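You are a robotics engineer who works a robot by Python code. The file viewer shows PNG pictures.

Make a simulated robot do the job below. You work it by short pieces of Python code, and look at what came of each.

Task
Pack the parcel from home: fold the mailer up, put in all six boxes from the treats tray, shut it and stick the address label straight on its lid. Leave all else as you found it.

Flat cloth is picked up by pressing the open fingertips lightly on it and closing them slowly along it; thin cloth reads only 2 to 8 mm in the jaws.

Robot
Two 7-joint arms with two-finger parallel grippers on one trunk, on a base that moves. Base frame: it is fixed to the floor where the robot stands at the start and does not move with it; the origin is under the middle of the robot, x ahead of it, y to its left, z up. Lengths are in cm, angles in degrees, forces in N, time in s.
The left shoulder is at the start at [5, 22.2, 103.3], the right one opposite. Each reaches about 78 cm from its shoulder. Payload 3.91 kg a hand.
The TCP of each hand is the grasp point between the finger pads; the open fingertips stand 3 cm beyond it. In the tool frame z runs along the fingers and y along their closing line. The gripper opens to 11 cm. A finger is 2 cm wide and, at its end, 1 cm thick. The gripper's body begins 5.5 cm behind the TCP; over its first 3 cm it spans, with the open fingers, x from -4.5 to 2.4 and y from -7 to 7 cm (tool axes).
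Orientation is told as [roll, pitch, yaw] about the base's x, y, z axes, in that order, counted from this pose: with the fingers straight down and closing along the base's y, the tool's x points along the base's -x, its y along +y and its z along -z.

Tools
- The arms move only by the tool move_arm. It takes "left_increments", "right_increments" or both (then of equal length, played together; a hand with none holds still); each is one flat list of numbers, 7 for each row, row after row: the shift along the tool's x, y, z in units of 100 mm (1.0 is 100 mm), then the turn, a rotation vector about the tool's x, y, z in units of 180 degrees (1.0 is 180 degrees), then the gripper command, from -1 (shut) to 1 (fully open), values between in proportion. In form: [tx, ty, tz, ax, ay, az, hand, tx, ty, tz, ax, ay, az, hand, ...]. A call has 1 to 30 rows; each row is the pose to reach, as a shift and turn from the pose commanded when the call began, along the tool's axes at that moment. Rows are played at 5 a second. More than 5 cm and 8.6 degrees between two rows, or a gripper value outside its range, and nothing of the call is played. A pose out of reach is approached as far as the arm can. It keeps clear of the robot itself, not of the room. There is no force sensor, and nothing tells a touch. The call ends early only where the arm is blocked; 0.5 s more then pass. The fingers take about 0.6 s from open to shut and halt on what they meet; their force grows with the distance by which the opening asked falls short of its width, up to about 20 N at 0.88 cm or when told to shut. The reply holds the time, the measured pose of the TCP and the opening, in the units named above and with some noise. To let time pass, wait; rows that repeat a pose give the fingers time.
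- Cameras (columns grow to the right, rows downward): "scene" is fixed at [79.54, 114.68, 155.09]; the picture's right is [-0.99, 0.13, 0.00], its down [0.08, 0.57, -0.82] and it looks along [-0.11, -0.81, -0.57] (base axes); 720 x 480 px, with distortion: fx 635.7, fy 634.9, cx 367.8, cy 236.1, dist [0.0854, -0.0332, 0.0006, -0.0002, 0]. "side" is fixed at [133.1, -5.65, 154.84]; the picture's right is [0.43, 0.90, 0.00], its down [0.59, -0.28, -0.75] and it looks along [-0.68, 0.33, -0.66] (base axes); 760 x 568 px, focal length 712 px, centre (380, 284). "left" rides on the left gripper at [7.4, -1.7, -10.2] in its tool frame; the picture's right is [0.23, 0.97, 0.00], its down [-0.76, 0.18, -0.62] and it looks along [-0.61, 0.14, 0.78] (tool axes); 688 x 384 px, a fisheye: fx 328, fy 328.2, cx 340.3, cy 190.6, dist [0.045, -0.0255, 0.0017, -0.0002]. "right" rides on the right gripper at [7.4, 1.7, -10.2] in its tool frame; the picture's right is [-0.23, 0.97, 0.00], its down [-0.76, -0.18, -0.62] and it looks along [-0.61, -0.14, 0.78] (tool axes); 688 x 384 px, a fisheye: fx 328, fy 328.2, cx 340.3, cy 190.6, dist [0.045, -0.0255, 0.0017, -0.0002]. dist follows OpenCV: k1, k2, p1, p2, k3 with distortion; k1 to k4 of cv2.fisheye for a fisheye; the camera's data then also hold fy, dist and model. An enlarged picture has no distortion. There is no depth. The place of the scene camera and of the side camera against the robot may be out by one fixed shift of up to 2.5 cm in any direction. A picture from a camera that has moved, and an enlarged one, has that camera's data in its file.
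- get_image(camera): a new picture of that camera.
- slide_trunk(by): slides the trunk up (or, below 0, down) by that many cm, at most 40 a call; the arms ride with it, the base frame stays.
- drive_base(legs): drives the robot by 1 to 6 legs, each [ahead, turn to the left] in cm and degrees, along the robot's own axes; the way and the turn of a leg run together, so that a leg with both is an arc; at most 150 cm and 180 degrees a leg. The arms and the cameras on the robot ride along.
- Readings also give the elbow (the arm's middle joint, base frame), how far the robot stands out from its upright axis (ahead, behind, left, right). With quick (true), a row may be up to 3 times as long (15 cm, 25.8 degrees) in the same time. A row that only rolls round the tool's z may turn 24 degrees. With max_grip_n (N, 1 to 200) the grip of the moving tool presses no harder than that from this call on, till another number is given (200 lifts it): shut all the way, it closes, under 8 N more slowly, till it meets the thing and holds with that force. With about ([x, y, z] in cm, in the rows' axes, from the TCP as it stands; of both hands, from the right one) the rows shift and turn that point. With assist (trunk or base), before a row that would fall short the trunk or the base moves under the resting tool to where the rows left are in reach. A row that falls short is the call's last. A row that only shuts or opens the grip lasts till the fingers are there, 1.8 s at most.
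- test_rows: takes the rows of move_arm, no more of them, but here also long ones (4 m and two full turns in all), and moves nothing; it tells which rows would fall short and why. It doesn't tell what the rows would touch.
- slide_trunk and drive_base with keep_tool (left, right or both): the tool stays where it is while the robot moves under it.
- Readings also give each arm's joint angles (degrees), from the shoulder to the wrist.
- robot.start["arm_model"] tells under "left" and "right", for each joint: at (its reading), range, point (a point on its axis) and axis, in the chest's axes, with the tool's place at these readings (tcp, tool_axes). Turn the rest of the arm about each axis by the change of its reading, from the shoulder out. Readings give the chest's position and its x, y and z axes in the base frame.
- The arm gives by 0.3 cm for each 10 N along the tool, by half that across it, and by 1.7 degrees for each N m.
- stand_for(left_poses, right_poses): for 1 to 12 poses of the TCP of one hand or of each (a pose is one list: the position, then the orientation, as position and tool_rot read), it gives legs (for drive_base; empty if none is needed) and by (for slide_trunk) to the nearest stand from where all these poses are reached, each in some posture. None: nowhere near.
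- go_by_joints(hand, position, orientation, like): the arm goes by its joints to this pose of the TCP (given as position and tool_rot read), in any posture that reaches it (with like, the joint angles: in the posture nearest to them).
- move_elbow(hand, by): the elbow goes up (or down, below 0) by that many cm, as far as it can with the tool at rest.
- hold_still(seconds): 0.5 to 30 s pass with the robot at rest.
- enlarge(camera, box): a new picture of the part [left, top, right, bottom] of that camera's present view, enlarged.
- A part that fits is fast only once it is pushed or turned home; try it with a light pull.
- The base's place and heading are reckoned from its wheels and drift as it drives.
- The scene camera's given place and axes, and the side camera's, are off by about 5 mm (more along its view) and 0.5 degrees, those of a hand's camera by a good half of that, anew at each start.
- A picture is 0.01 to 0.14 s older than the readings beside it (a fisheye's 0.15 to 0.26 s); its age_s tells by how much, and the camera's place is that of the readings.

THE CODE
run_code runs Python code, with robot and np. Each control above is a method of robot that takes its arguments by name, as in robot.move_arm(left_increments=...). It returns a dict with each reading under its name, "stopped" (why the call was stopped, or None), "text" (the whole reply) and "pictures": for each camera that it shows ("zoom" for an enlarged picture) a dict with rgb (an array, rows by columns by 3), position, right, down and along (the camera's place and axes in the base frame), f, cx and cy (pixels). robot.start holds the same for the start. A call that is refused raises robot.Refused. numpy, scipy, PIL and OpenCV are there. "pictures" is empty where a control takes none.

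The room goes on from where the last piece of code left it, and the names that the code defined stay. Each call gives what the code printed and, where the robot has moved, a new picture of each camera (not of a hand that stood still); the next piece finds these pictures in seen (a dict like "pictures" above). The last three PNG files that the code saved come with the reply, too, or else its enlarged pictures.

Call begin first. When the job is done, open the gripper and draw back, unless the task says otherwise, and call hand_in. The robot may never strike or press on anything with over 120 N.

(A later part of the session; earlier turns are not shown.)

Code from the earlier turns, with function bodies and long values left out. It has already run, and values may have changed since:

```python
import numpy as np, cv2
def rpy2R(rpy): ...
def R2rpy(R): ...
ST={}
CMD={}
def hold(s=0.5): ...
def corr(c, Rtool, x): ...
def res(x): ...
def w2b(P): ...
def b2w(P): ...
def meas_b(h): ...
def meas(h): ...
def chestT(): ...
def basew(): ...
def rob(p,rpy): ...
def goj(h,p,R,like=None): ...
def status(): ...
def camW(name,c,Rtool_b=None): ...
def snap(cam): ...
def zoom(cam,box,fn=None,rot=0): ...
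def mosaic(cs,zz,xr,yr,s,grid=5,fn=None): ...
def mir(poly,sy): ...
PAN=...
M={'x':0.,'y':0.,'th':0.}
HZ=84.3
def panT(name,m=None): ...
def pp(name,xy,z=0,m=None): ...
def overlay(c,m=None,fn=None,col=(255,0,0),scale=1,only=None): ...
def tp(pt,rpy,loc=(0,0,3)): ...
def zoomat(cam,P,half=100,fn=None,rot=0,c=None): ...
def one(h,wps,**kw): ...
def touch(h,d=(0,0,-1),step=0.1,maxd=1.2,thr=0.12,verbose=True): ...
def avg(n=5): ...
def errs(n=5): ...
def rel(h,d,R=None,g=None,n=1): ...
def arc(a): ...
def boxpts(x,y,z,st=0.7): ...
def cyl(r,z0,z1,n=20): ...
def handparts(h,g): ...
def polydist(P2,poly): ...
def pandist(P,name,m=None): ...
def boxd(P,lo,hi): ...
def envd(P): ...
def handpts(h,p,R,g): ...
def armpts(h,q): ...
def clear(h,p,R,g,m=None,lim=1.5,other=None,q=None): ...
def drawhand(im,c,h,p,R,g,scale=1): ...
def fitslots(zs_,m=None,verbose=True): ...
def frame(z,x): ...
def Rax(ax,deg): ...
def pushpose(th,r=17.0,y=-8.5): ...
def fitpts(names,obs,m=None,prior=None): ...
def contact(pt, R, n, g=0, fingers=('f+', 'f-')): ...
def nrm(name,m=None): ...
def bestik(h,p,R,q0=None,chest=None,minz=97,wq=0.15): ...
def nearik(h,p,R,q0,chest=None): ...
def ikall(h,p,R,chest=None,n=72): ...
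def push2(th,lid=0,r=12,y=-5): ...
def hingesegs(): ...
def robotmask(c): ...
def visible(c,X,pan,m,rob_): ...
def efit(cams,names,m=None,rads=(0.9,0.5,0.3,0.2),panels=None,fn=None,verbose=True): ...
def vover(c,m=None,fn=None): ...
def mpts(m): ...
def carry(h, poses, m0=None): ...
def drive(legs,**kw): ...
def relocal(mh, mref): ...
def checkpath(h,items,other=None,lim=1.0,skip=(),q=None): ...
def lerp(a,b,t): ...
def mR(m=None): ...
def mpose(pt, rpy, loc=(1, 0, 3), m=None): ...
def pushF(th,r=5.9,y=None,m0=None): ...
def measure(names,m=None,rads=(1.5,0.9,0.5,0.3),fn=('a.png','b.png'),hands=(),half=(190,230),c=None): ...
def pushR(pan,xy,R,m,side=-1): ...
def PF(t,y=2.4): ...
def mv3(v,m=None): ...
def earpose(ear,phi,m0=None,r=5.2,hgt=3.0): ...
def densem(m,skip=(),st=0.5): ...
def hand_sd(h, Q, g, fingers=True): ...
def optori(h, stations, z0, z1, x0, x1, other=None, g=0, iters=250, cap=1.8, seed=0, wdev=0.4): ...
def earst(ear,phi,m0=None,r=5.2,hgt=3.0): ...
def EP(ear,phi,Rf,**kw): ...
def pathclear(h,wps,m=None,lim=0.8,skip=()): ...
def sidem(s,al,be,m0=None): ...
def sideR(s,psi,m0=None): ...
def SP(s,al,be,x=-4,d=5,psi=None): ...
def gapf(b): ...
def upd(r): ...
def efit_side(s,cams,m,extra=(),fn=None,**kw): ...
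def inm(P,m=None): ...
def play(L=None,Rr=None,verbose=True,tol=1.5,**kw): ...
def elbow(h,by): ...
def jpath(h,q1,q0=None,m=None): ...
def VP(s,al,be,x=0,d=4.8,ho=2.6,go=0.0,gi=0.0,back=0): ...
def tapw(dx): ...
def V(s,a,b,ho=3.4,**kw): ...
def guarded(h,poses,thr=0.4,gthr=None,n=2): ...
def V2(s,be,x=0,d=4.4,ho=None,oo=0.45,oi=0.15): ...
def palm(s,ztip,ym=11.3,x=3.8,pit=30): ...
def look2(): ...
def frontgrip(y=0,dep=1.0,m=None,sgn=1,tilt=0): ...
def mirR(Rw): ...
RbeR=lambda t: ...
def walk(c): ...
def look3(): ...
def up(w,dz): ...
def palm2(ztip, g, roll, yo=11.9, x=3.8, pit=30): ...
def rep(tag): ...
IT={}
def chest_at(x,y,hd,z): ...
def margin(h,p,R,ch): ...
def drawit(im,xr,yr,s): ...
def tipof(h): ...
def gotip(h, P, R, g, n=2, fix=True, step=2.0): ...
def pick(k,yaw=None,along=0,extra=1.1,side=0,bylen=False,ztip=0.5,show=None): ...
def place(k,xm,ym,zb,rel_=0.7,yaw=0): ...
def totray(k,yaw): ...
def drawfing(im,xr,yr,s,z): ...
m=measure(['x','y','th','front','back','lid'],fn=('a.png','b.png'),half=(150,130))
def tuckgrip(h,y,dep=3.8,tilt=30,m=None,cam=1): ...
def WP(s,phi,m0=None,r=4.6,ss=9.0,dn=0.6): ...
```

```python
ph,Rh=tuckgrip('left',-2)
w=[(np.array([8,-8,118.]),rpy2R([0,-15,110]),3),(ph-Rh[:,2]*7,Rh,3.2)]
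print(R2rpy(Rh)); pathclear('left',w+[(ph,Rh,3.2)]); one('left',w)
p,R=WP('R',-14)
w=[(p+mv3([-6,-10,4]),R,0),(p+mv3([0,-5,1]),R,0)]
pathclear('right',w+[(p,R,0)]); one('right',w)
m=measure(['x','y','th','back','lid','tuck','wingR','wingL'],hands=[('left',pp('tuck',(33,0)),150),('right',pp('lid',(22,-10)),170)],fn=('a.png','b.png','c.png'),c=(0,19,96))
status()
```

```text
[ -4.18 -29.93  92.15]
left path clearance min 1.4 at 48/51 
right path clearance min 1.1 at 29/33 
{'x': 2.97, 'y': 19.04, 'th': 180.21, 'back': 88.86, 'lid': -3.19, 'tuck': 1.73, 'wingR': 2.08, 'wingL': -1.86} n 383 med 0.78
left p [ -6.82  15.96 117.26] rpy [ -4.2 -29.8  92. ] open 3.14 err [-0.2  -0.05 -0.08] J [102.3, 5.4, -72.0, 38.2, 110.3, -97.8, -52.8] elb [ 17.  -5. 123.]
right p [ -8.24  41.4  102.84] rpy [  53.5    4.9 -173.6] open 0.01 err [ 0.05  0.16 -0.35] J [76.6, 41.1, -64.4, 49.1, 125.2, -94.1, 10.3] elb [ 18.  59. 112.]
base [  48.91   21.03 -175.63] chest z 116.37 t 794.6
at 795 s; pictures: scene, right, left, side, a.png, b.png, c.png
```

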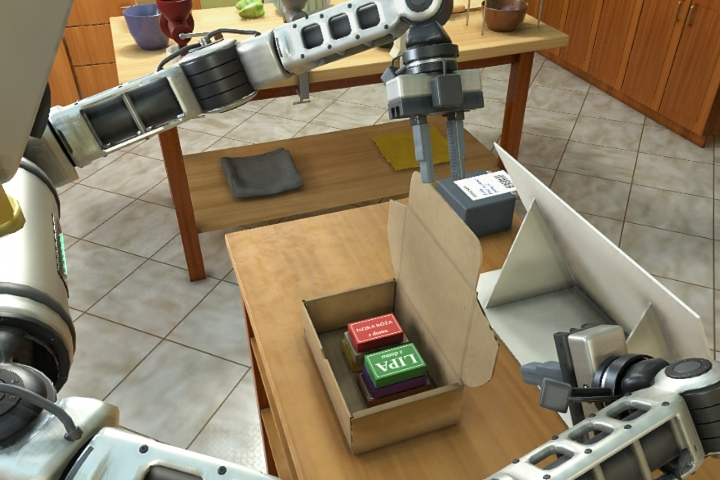

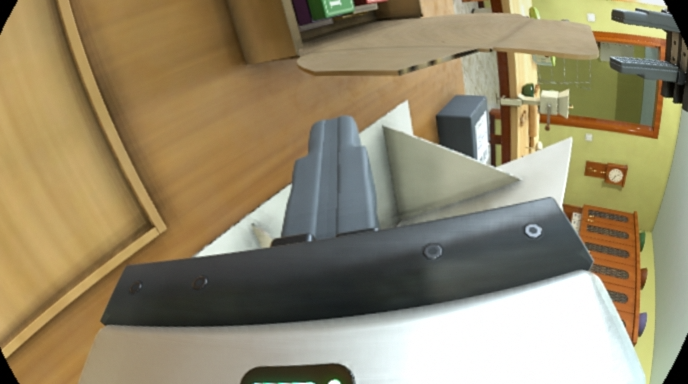

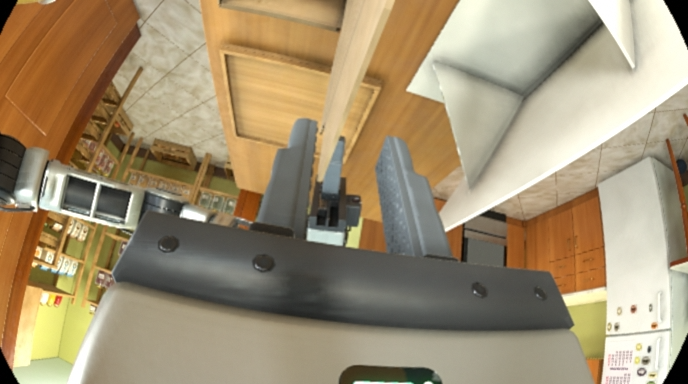

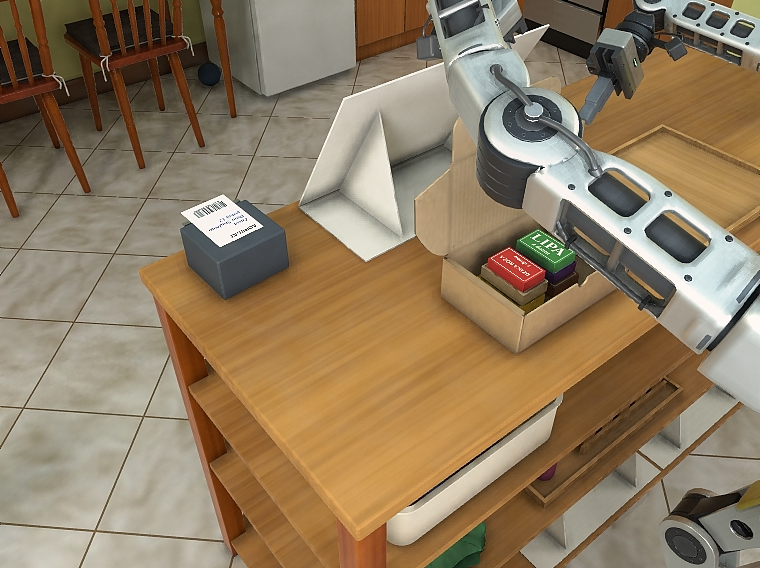

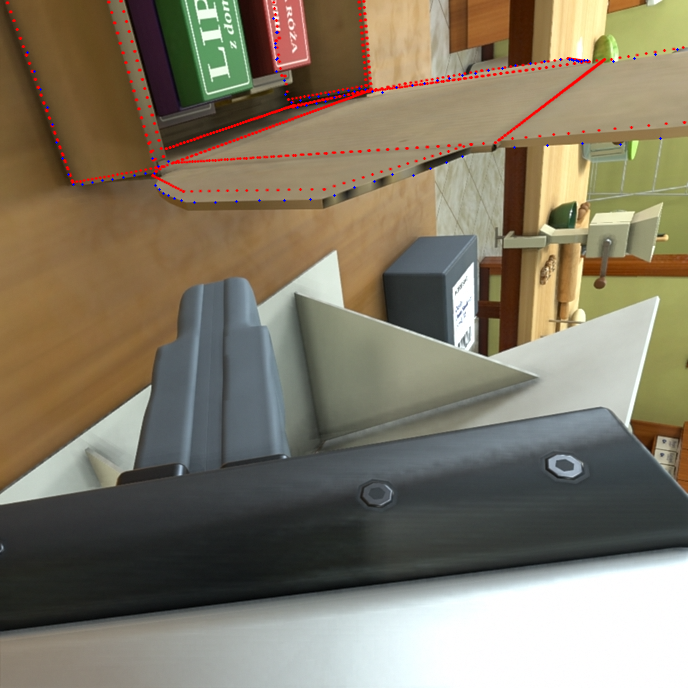

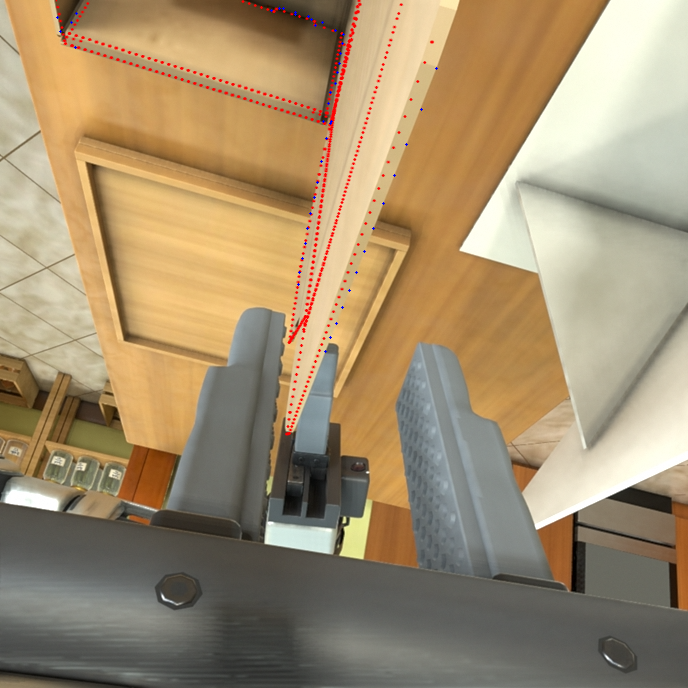

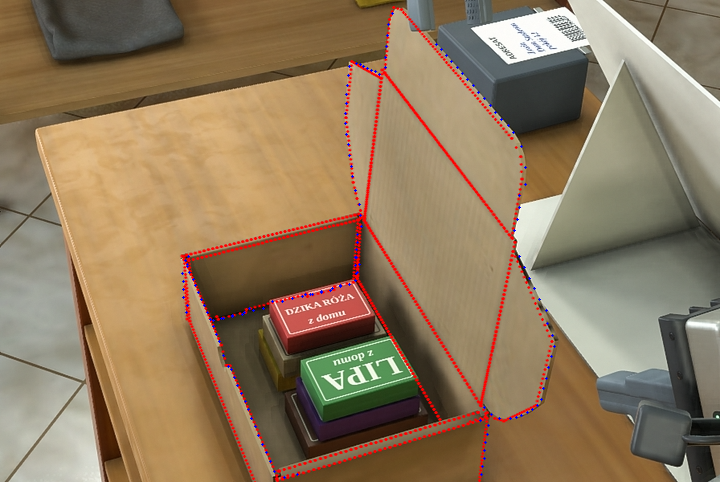

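```python
M.update(x=3.0,y=19.03,th=180.15,back=88,lid=-3.0,tuck=0)
ph,Rh=tuckgrip('left',-2)
one('left',[(ph,Rh,3.2,2)],step=2)
one('left',[(ph,Rh,0,4)],check=False,max_grip_n=200)
print(ST['left_opening'],(meas('left')[0]-CMD['left'][0])@mR())
one('right',[WP('R',-14)+(0,)],step=2)
i,hit=guarded('right',[WP('R',phi)+(0,) for phi in (0,12,25,40,55,70,85,95,105)],thr=0.6,n=1)
def wingm(s,g0,fn=('a.png','b.png')):
    h='right' if s=='R' else 'left'; sy=1 if s=='L' else -1
    return measure(['x','y','th','lid','wing'+s],dict(M,**{'wing'+s:g0}),hands=[(h,pp('lid',(21,10*sy),3),170)],fn=fn,c=(0,19,96))
m=wingm('R',105,('c.png',))
one('right',[WP('R',phi)+(0,) for phi in (95,85,75,65,55,45)])
m=wingm('R',66)
```

```text
0.29 [ 0.06 -0.01 -0.2 ]
(0, array([-0.07,  0.1 , -0.28]), 0.01)
(1, array([-0.12,  0.06, -0.35]), 0.01)
(2, array([ 0.13,  0.01, -0.12]), 0.01)
(3, array([-0.13, -0.09, -0.24]), 0.01)
(4, array([-0.02, -0.14, -0.24]), 0.01)
(5, array([ 0.02, -0.21, -0.16]), 0.01)
(6, array([-0.06, -0.08, -0.19]), 0.01)
(7, array([-0.04, -0.02, -0.28]), 0.01)
(8, array([-0.07, -0.14, -0.29]), 0.01)
{'x': 3.18, 'y': 18.7, 'th': 179.25, 'lid': -4.45, 'wingR': 94.23} n 245 med 0.49
{'x': 3.06, 'y': 18.87, 'th': 179.94, 'lid': -4.07, 'wingR': 59.52} n 284 med 0.47
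at 806 s; pictures: scene, right, left, side, c.png, a.png, b.png
```

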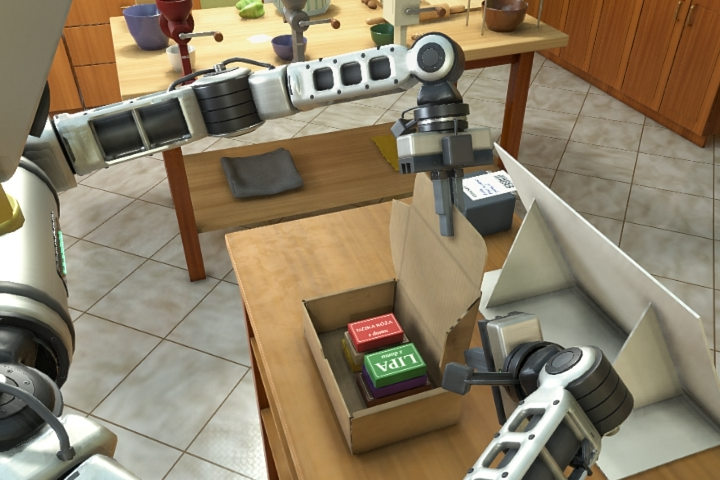

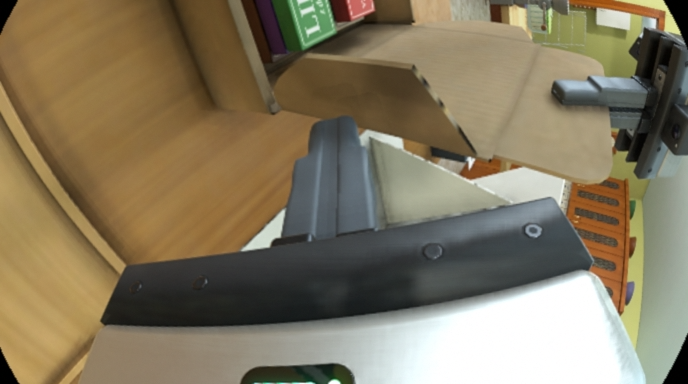

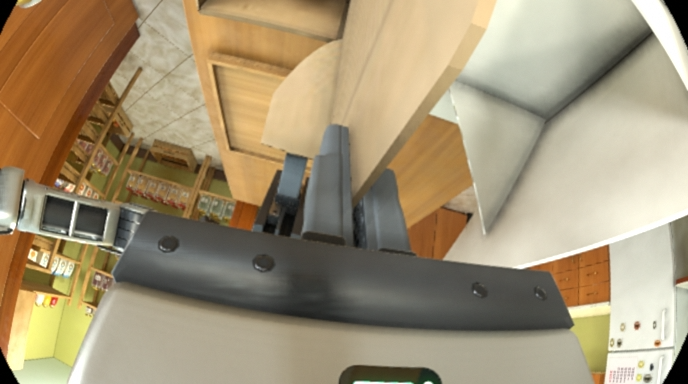

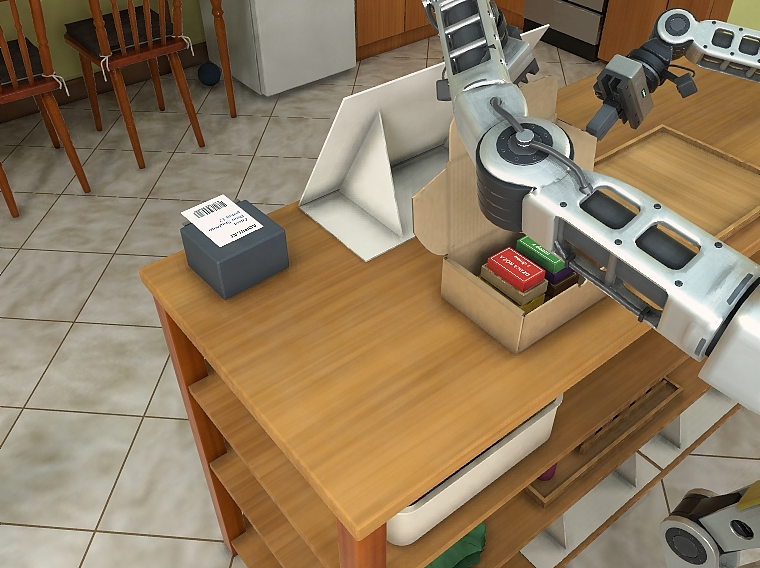

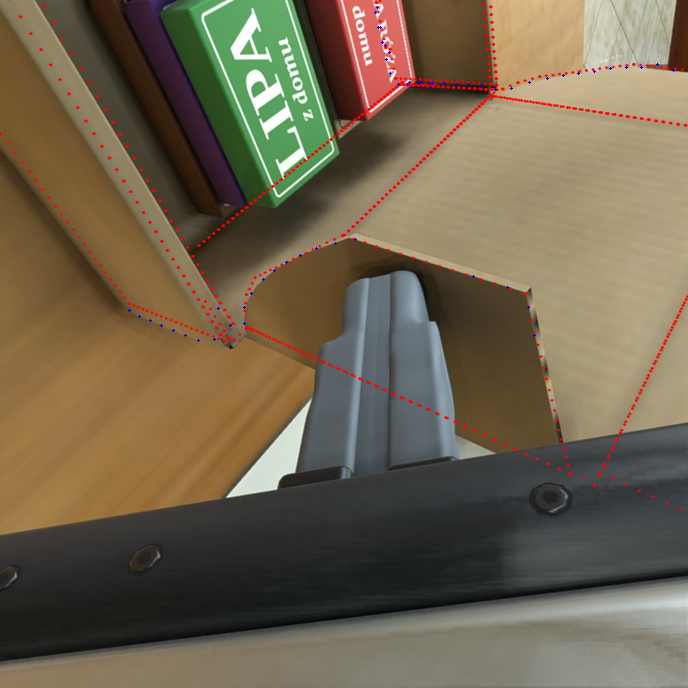

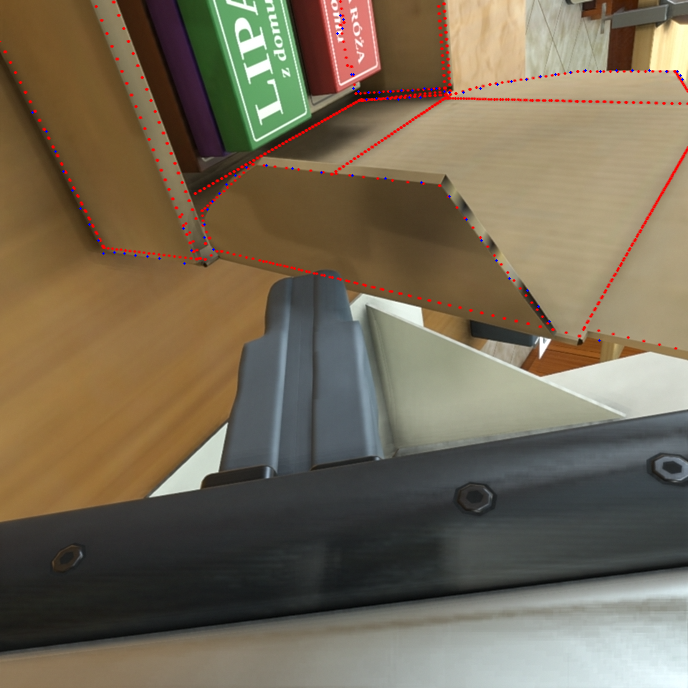

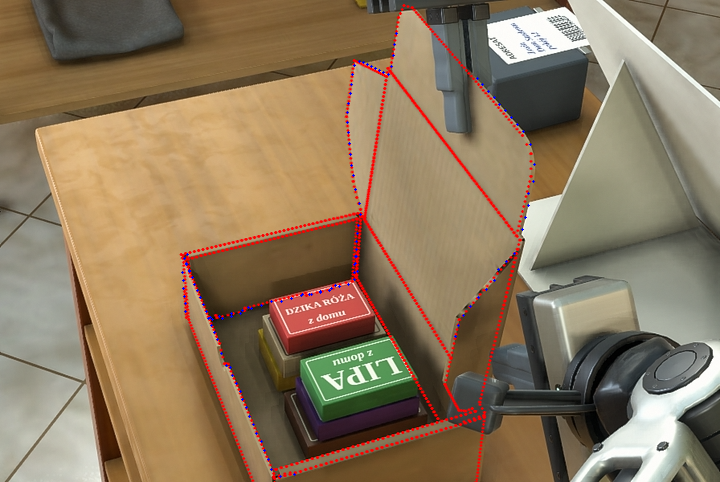

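```python
one('right',[WP('R',phi)+(0,) for phi in (55,65,75,85,95,105)])
hold(25)
m=wingm('R',95,None)
one('right',[WP('R',phi)+(0,) for phi in (95,85,75,65,55,45)])
m=wingm('R',66,('a.png',))
hold(5)
m=wingm('R',m['wingR'],None)
```

```text
{'x': 3.04, 'y': 18.88, 'th': 179.88, 'lid': -4.02, 'wingR': 97.01} n 245 med 0.5
{'x': 3.03, 'y': 18.89, 'th': 180.0, 'lid': -4.05, 'wingR': 75.07} n 284 med 0.54
{'x': 3.04, 'y': 18.88, 'th': 179.98, 'lid': -4.01, 'wingR': 74.91} n 284 med 0.48
at 839 s; pictures: scene, side, a.png
```

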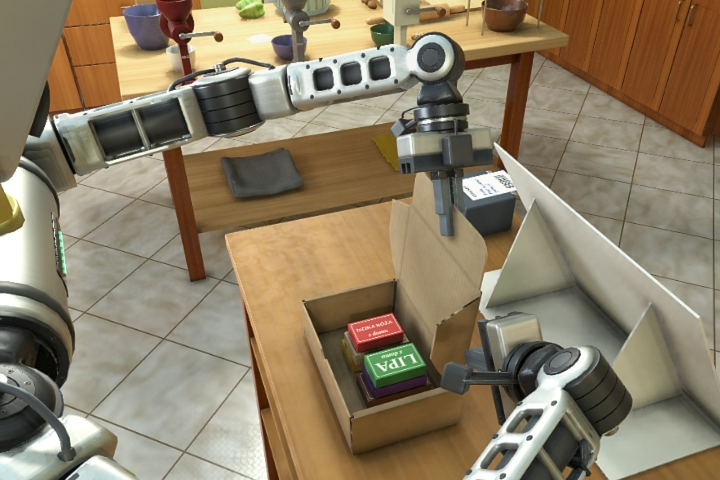

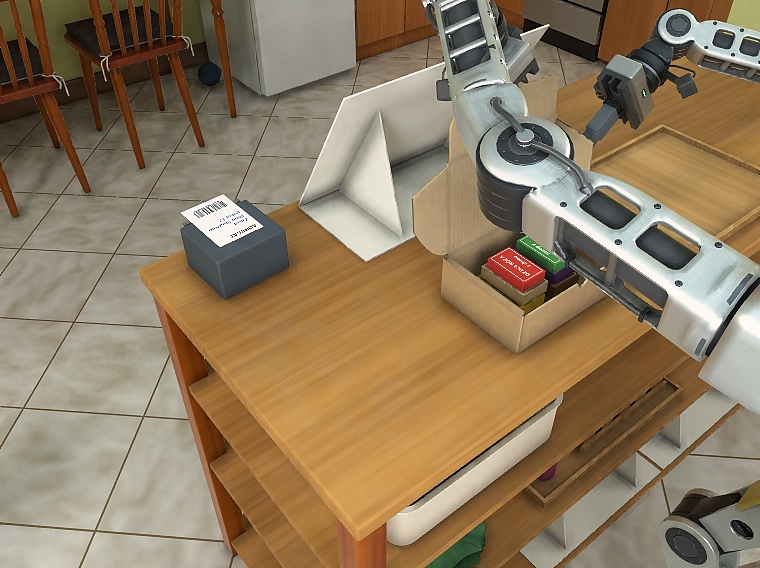

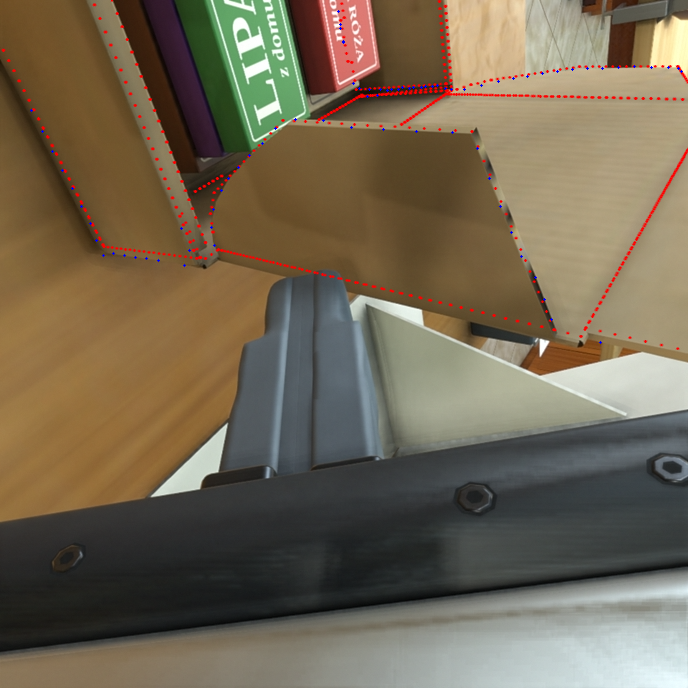

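```python
one('right',[WP('R',phi)+(0,) for phi in (55,65,75,85,95,105,114,122)])
m=wingm('R',114,None)
hold(14)
one('right',[WP('R',phi)+(0,) for phi in (112,102,92,82,72)])
m=wingm('R',87,('a.png','b.png'))
print((meas('left')[0]-CMD['left'][0])@mR())
```

```text
{'x': 3.04, 'y': 18.9, 'th': 179.82, 'lid': -3.99, 'wingR': 114.95} n 224 med 0.49
{'x': 3.02, 'y': 18.84, 'th': 180.22, 'lid': -4.07, 'wingR': 87.98} n 270 med 0.56
[ 0.15 -0.16 -0.19]
at 857 s; pictures: scene, right, side, a.png, b.png
```

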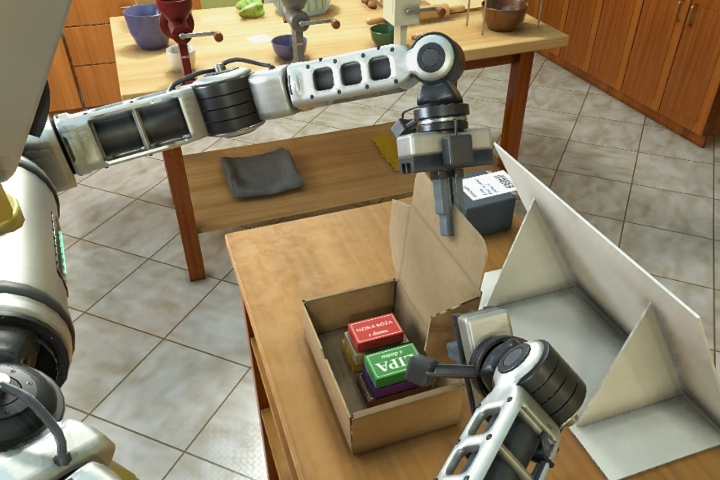

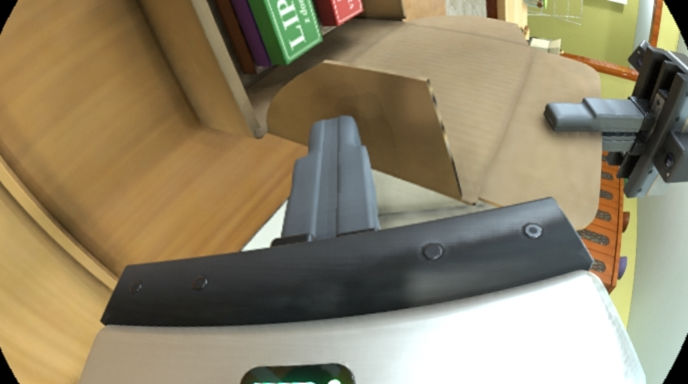

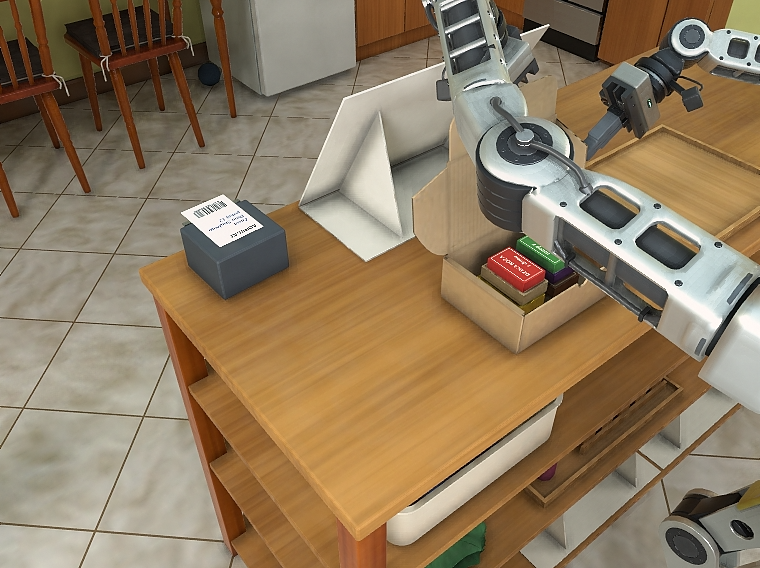

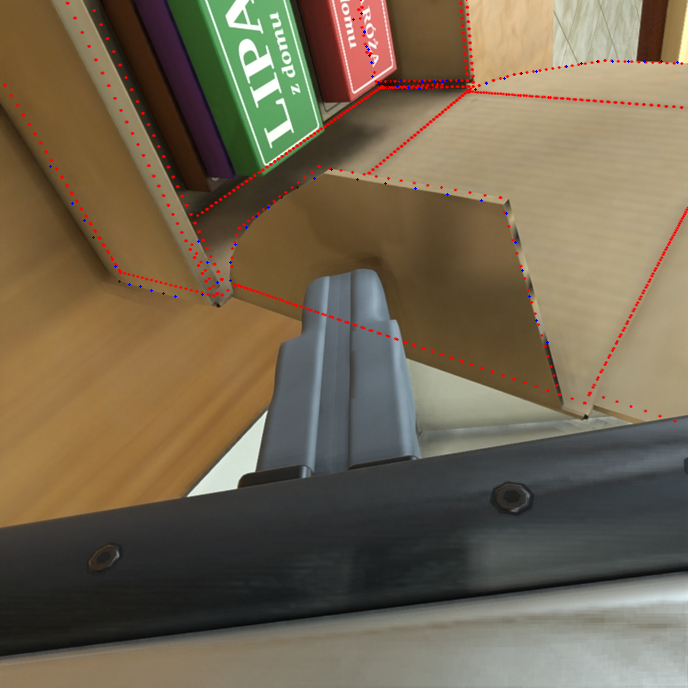

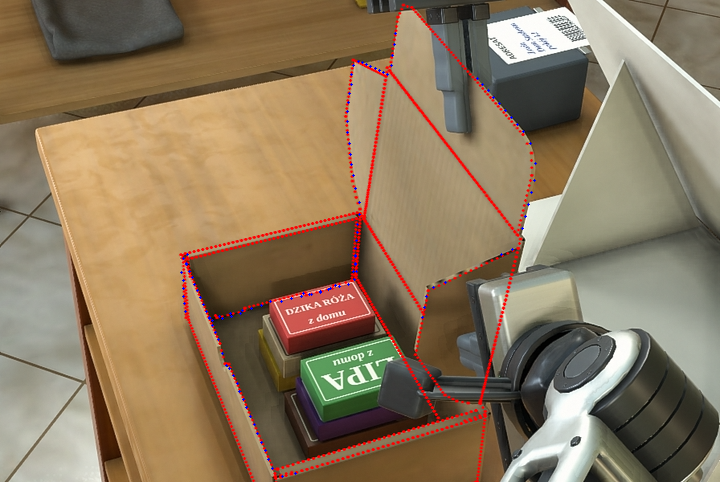

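```python
one('right',[WP('R',phi)+(0,) for phi in (85,95,105,114,122)])
hold(4)
one('right',[WP('R',phi)+(0,) for phi in (112,102,92,82,72)])
m=wingm('R',89,None); M.update(x=m['x'],y=m['y'],th=m['th'],lid=m['lid'],wingR=m['wingR'])
one('right',[rel('right',mv3([-2,-7,3]),None,0)])
one('left',[rel('left',[0,0,0],None,3.2,3)],check=False)
p,R=WP('L',-14)
w=[(CMD['left'][0]-CMD['left'][1][:,2]*8,None,3.2),(np.array([0,-2,117.]),None,0),(p+mv3([-4,10,5]),R,0),(p+mv3([0,5,1]),R,0)]
pathclear('left',w); one('left',w)
ph,Rh=tuckgrip('right',2)
w=[(np.array([2,42,117.]),rpy2R([20,-15,220]),3.2),(ph-Rh[:,2]*7,Rh,3.2)]
print(R2rpy(Rh)); pathclear('right',w); one('right',w)
m=measure(['x','y','th','lid','tuck','wingR','wingL'],hands=[('right',pp('tuck',(33,0)),150),('left',pp('lid',(22,10)),170)],fn=('a.png','b.png','c.png'),c=(0,19,96))
status()
```

```text
{'x': 3.02, 'y': 18.86, 'th': 179.99, 'lid': -4.07, 'wingR': 80.97} n 258 med 0.47
left path clearance min 1.1 at 0/57 
left hand would fall short: row 28 (row 28: joint 4 at its end (1 is at the shoulder); short by 0.9 cm and 0.0 degrees; no clear posture reaches the last pose from here; it does with the base 10.0 cm ahead and 0.0 to the left; it does with the tool turned by [-1.0, 9.0, 12.0] degrees about the base axes; with assist the robot looks for a place from which the rows are in reach)
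Traceback (most recent call last):
  File "code161", line 9, in <module>
    pathclear('left',w); one('left',w)
                         ~~~^^^^^^^^^^
  File "code27", line 2, in one
    def one(h,wps,**kw): return mv(**{h:wps},**kw)
                                ~~^^^^^^^^^^^^^^^^
  File "code22", line 14, in mv
    if not ok: print(t); raise RuntimeError('not in reach, nothing moved')
                         ^^^^^^^^^^^^^^^^^^^^^^^^^^^^^^^^^^^^^^^^^^^^^^^^^
RuntimeError: not in reach, nothing moved
at 865 s; pictures: scene, right, left, side, 1325_zoom.png, 1326_zoom.png, 1328_zoom.png
```

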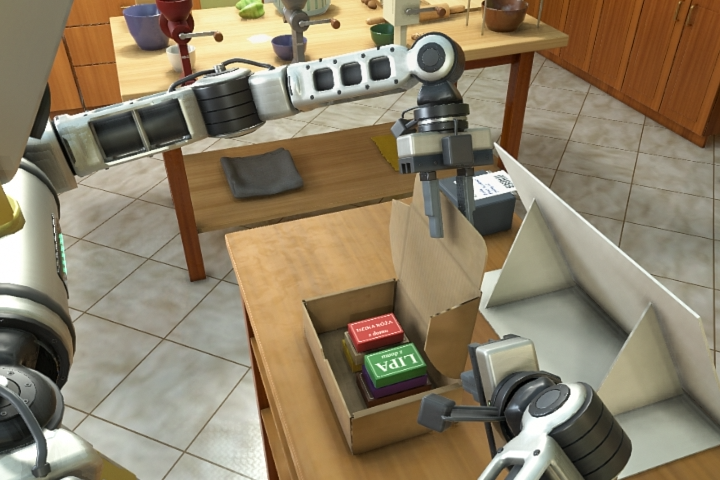

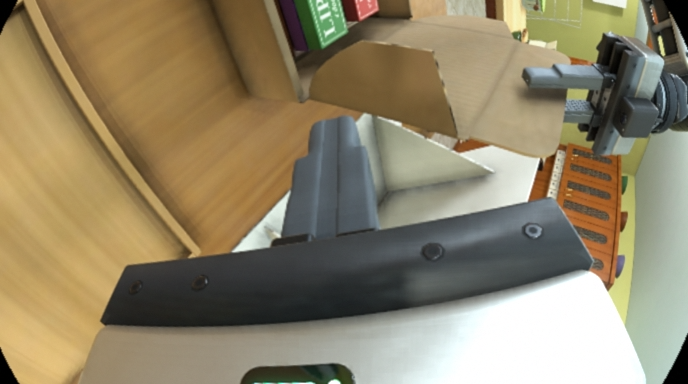

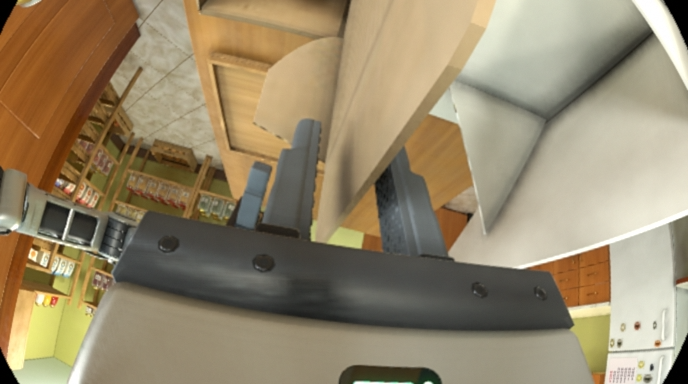

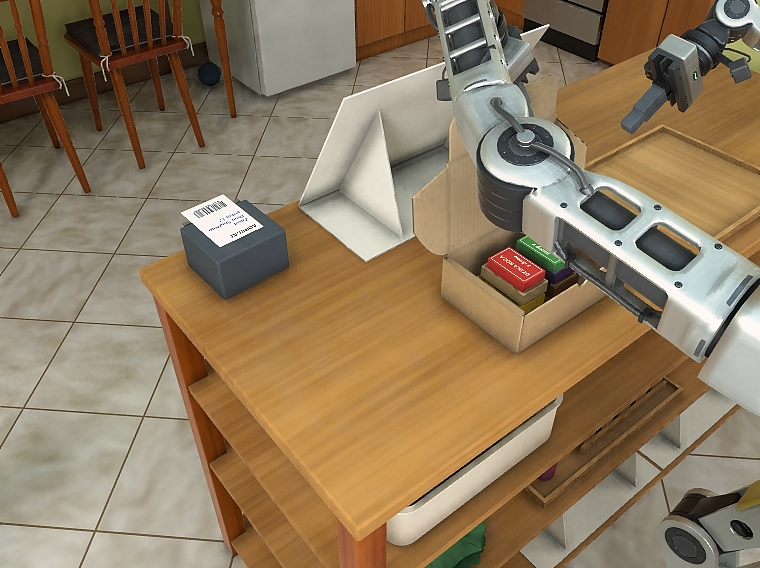

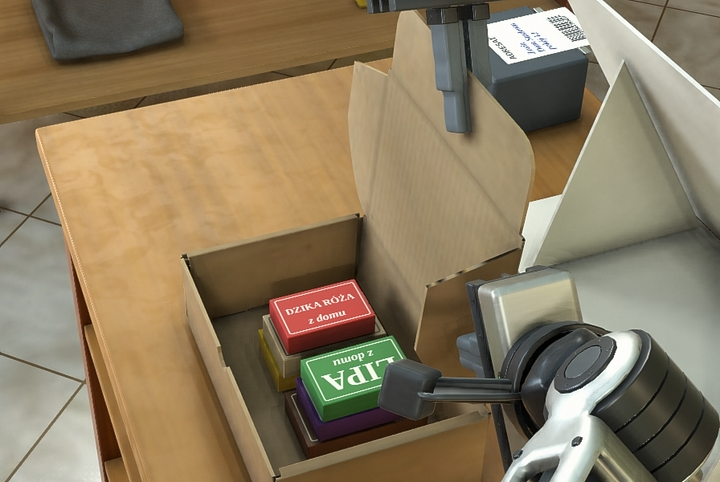

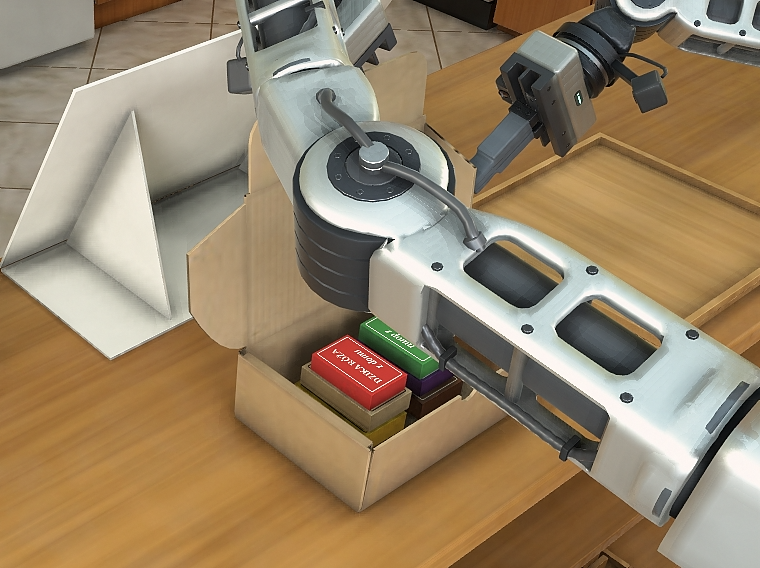

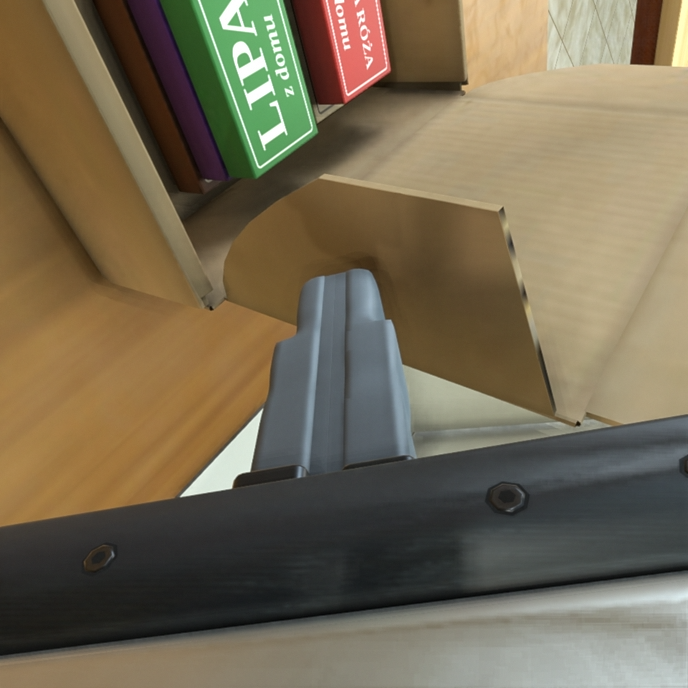

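```python
M['wingR']=87
p,R=WP('L',-14)
w=[(CMD['left'][0]-CMD['left'][1][:,2]*8,None,3.2),(np.array([3,2,116.]),None,0),(p+mv3([-10,6,4]),R,0),(p+mv3([-1,4,0.5]),R,0)]
pathclear('left',w); one('left',w)
ph,Rh=tuckgrip('right',2)
w=[(np.array([2,42,117.]),rpy2R([20,-15,220]),3.2),(ph-Rh[:,2]*7,Rh,3.2)]
print(R2rpy(Rh)); pathclear('right',w); one('right',w)
m=measure(['x','y','th','lid','tuck','wingR','wingL'],hands=[('right',pp('tuck',(33,-3)),190),('left',pp('lid',(22,10)),170)],fn=('a.png','b.png','c.png'),c=(0,19,96))
status()
```

```text
left path clearance min 1.1 at 0/58 
[  7.   -29.81 -93.51]
right path clearance min 1.1 at 29/36 
{'x': 2.97, 'y': 18.82, 'th': 179.98, 'lid': -3.38, 'tuck': -0.26, 'wingR': 97.89, 'wingL': 0.27} n 232 med 0.6
left p [ -7.7   -2.54 102.56] rpy [-53.2   4.6 174. ] open 0.03 err [-0.14 -0.13  0.01] J [85.1, 23.8, -78.1, 25.4, 131.8, -100.2, -1.7] elb [ 18. -14. 114.]
right p [ -7.66  21.87 116.98] rpy [  7.5 -29.8 -93.3] open 3.17 err [ 0.01  0.01 -0.26] J [97.7, 11.3, -60.8, 43.9, 100.8, -101.7, -44.4] elb [ 13.  45. 121.]
base [  48.91   21.03 -175.63] chest z 116.05 t 875.3
at 875 s; pictures: scene, right, left, side, a.png, b.png, c.png
```

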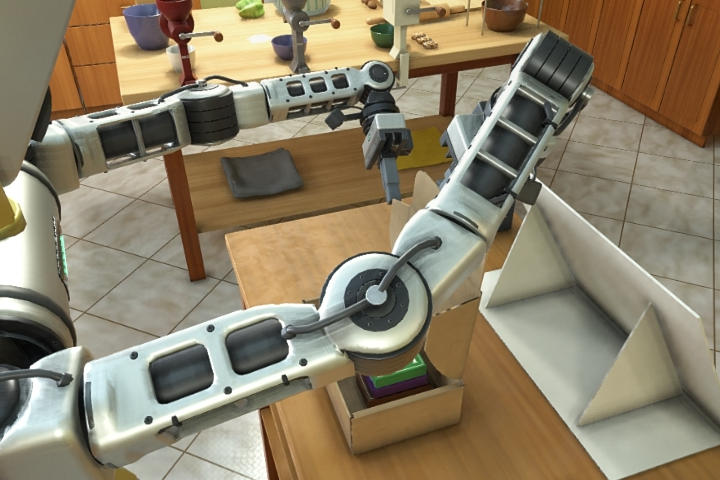

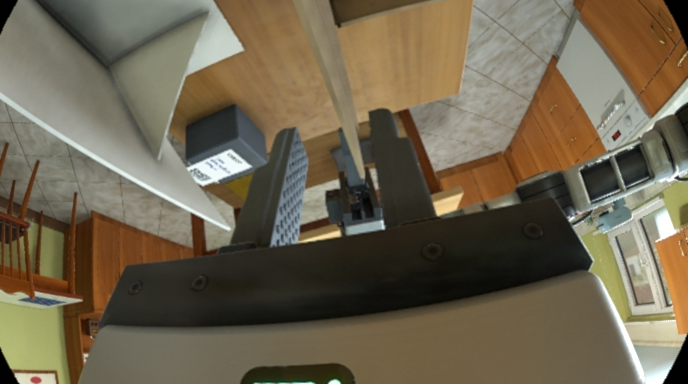

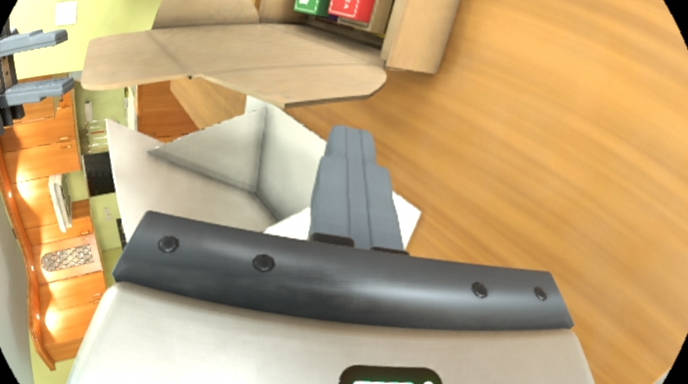

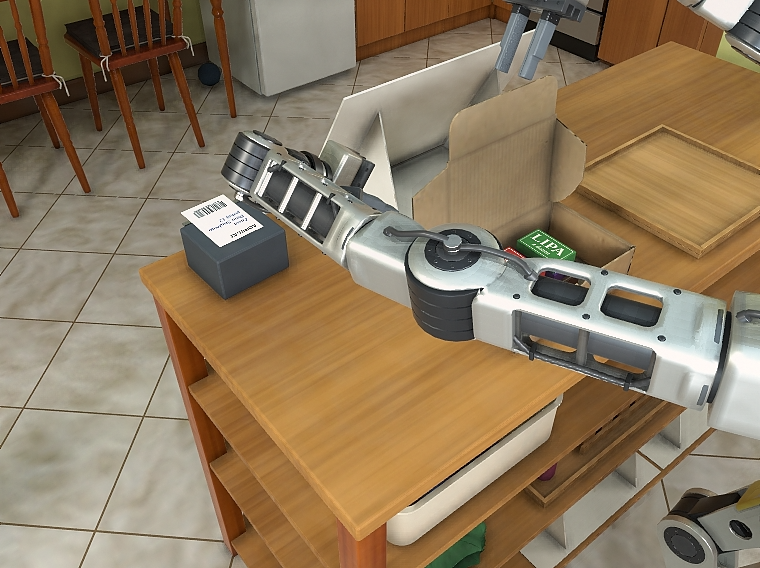

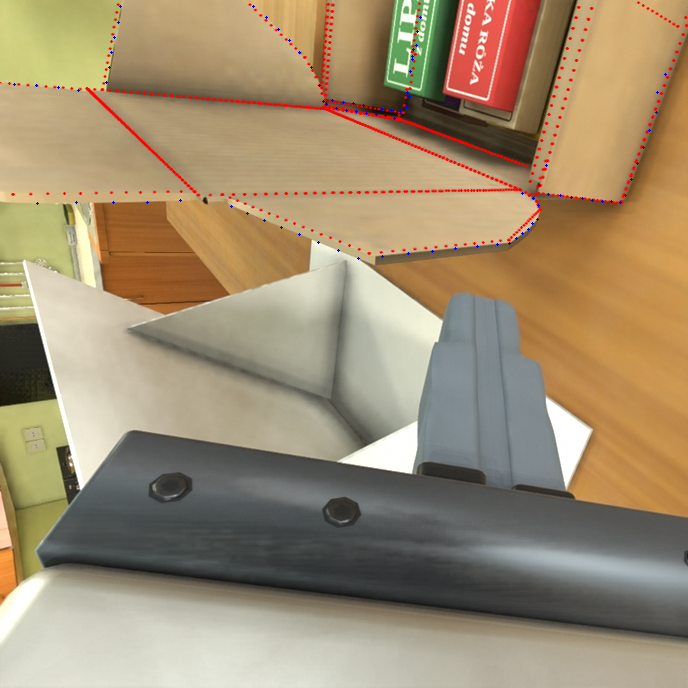

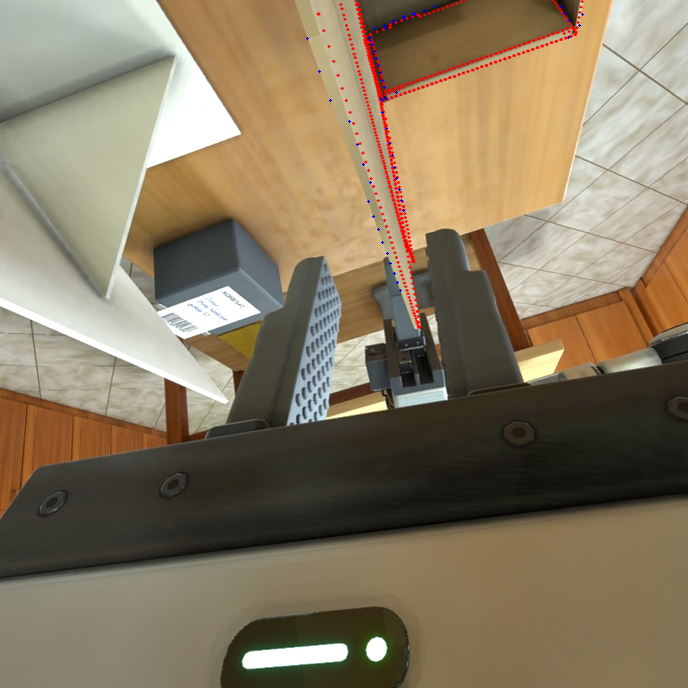

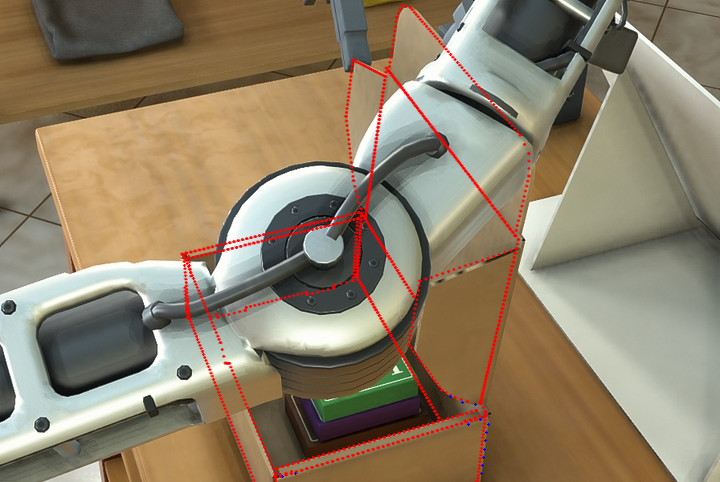

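```python
M.update(x=3.0,y=18.85,th=180.0,lid=-3.6)
ph,Rh=tuckgrip('right',2)
one('right',[(ph,Rh,3.2,2)],step=2)
one('right',[(ph,Rh,0,4)],check=False,max_grip_n=200)
print(ST['right_opening'],(meas('right')[0]-CMD['right'][0])@mR())
one('left',[WP('L',-14)+(0,)],step=2)
i,hit=guarded('left',[WP('L',phi)+(0,) for phi in (0,12,25,40,55,70,85,95,105,114,122)],thr=0.6,n=1)
m=wingm('L',114,('c.png',))
if not hit:
    hold(15)
    one('left',[WP('L',phi)+(0,) for phi in (112,102,92,82,72)])
    m=wingm('L',88)
```

```text
0.27 [-0.07  0.1  -0.12]
(0, array([ 0.17, -0.03, -0.12]), 0.03)
(1, array([ 0.01, -0.09, -0.15]), 0.03)
(2, array([ 0.07,  0.01, -0.03]), 0.03)
(3, array([ 0.21, -0.01,  0.07]), 0.03)
(4, array([0.01, 0.07, 0.04]), 0.03)
(5, array([ 0.13,  0.03, -0.02]), 0.03)
(6, array([ 0.11,  0.12, -0.06]), 0.03)
(7, array([ 0.03,  0.05, -0.15]), 0.03)
(8, array([ 0.06,  0.05, -0.05]), 0.03)
(9, array([ 0.11,  0.02, -0.06]), 0.03)
(10, array([ 0.02,  0.06, -0.17]), 0.03)
{'x': 3.22, 'y': 19.3, 'th': 181.65, 'lid': -4.7, 'wingL': 115.06} n 180 med 0.61
{'x': 3.2, 'y': 18.99, 'th': 181.27, 'lid': -4.38, 'wingL': 90.02} n 206 med 0.74
at 902 s; pictures: scene, right, left, side, c.png, a.png, b.png
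```

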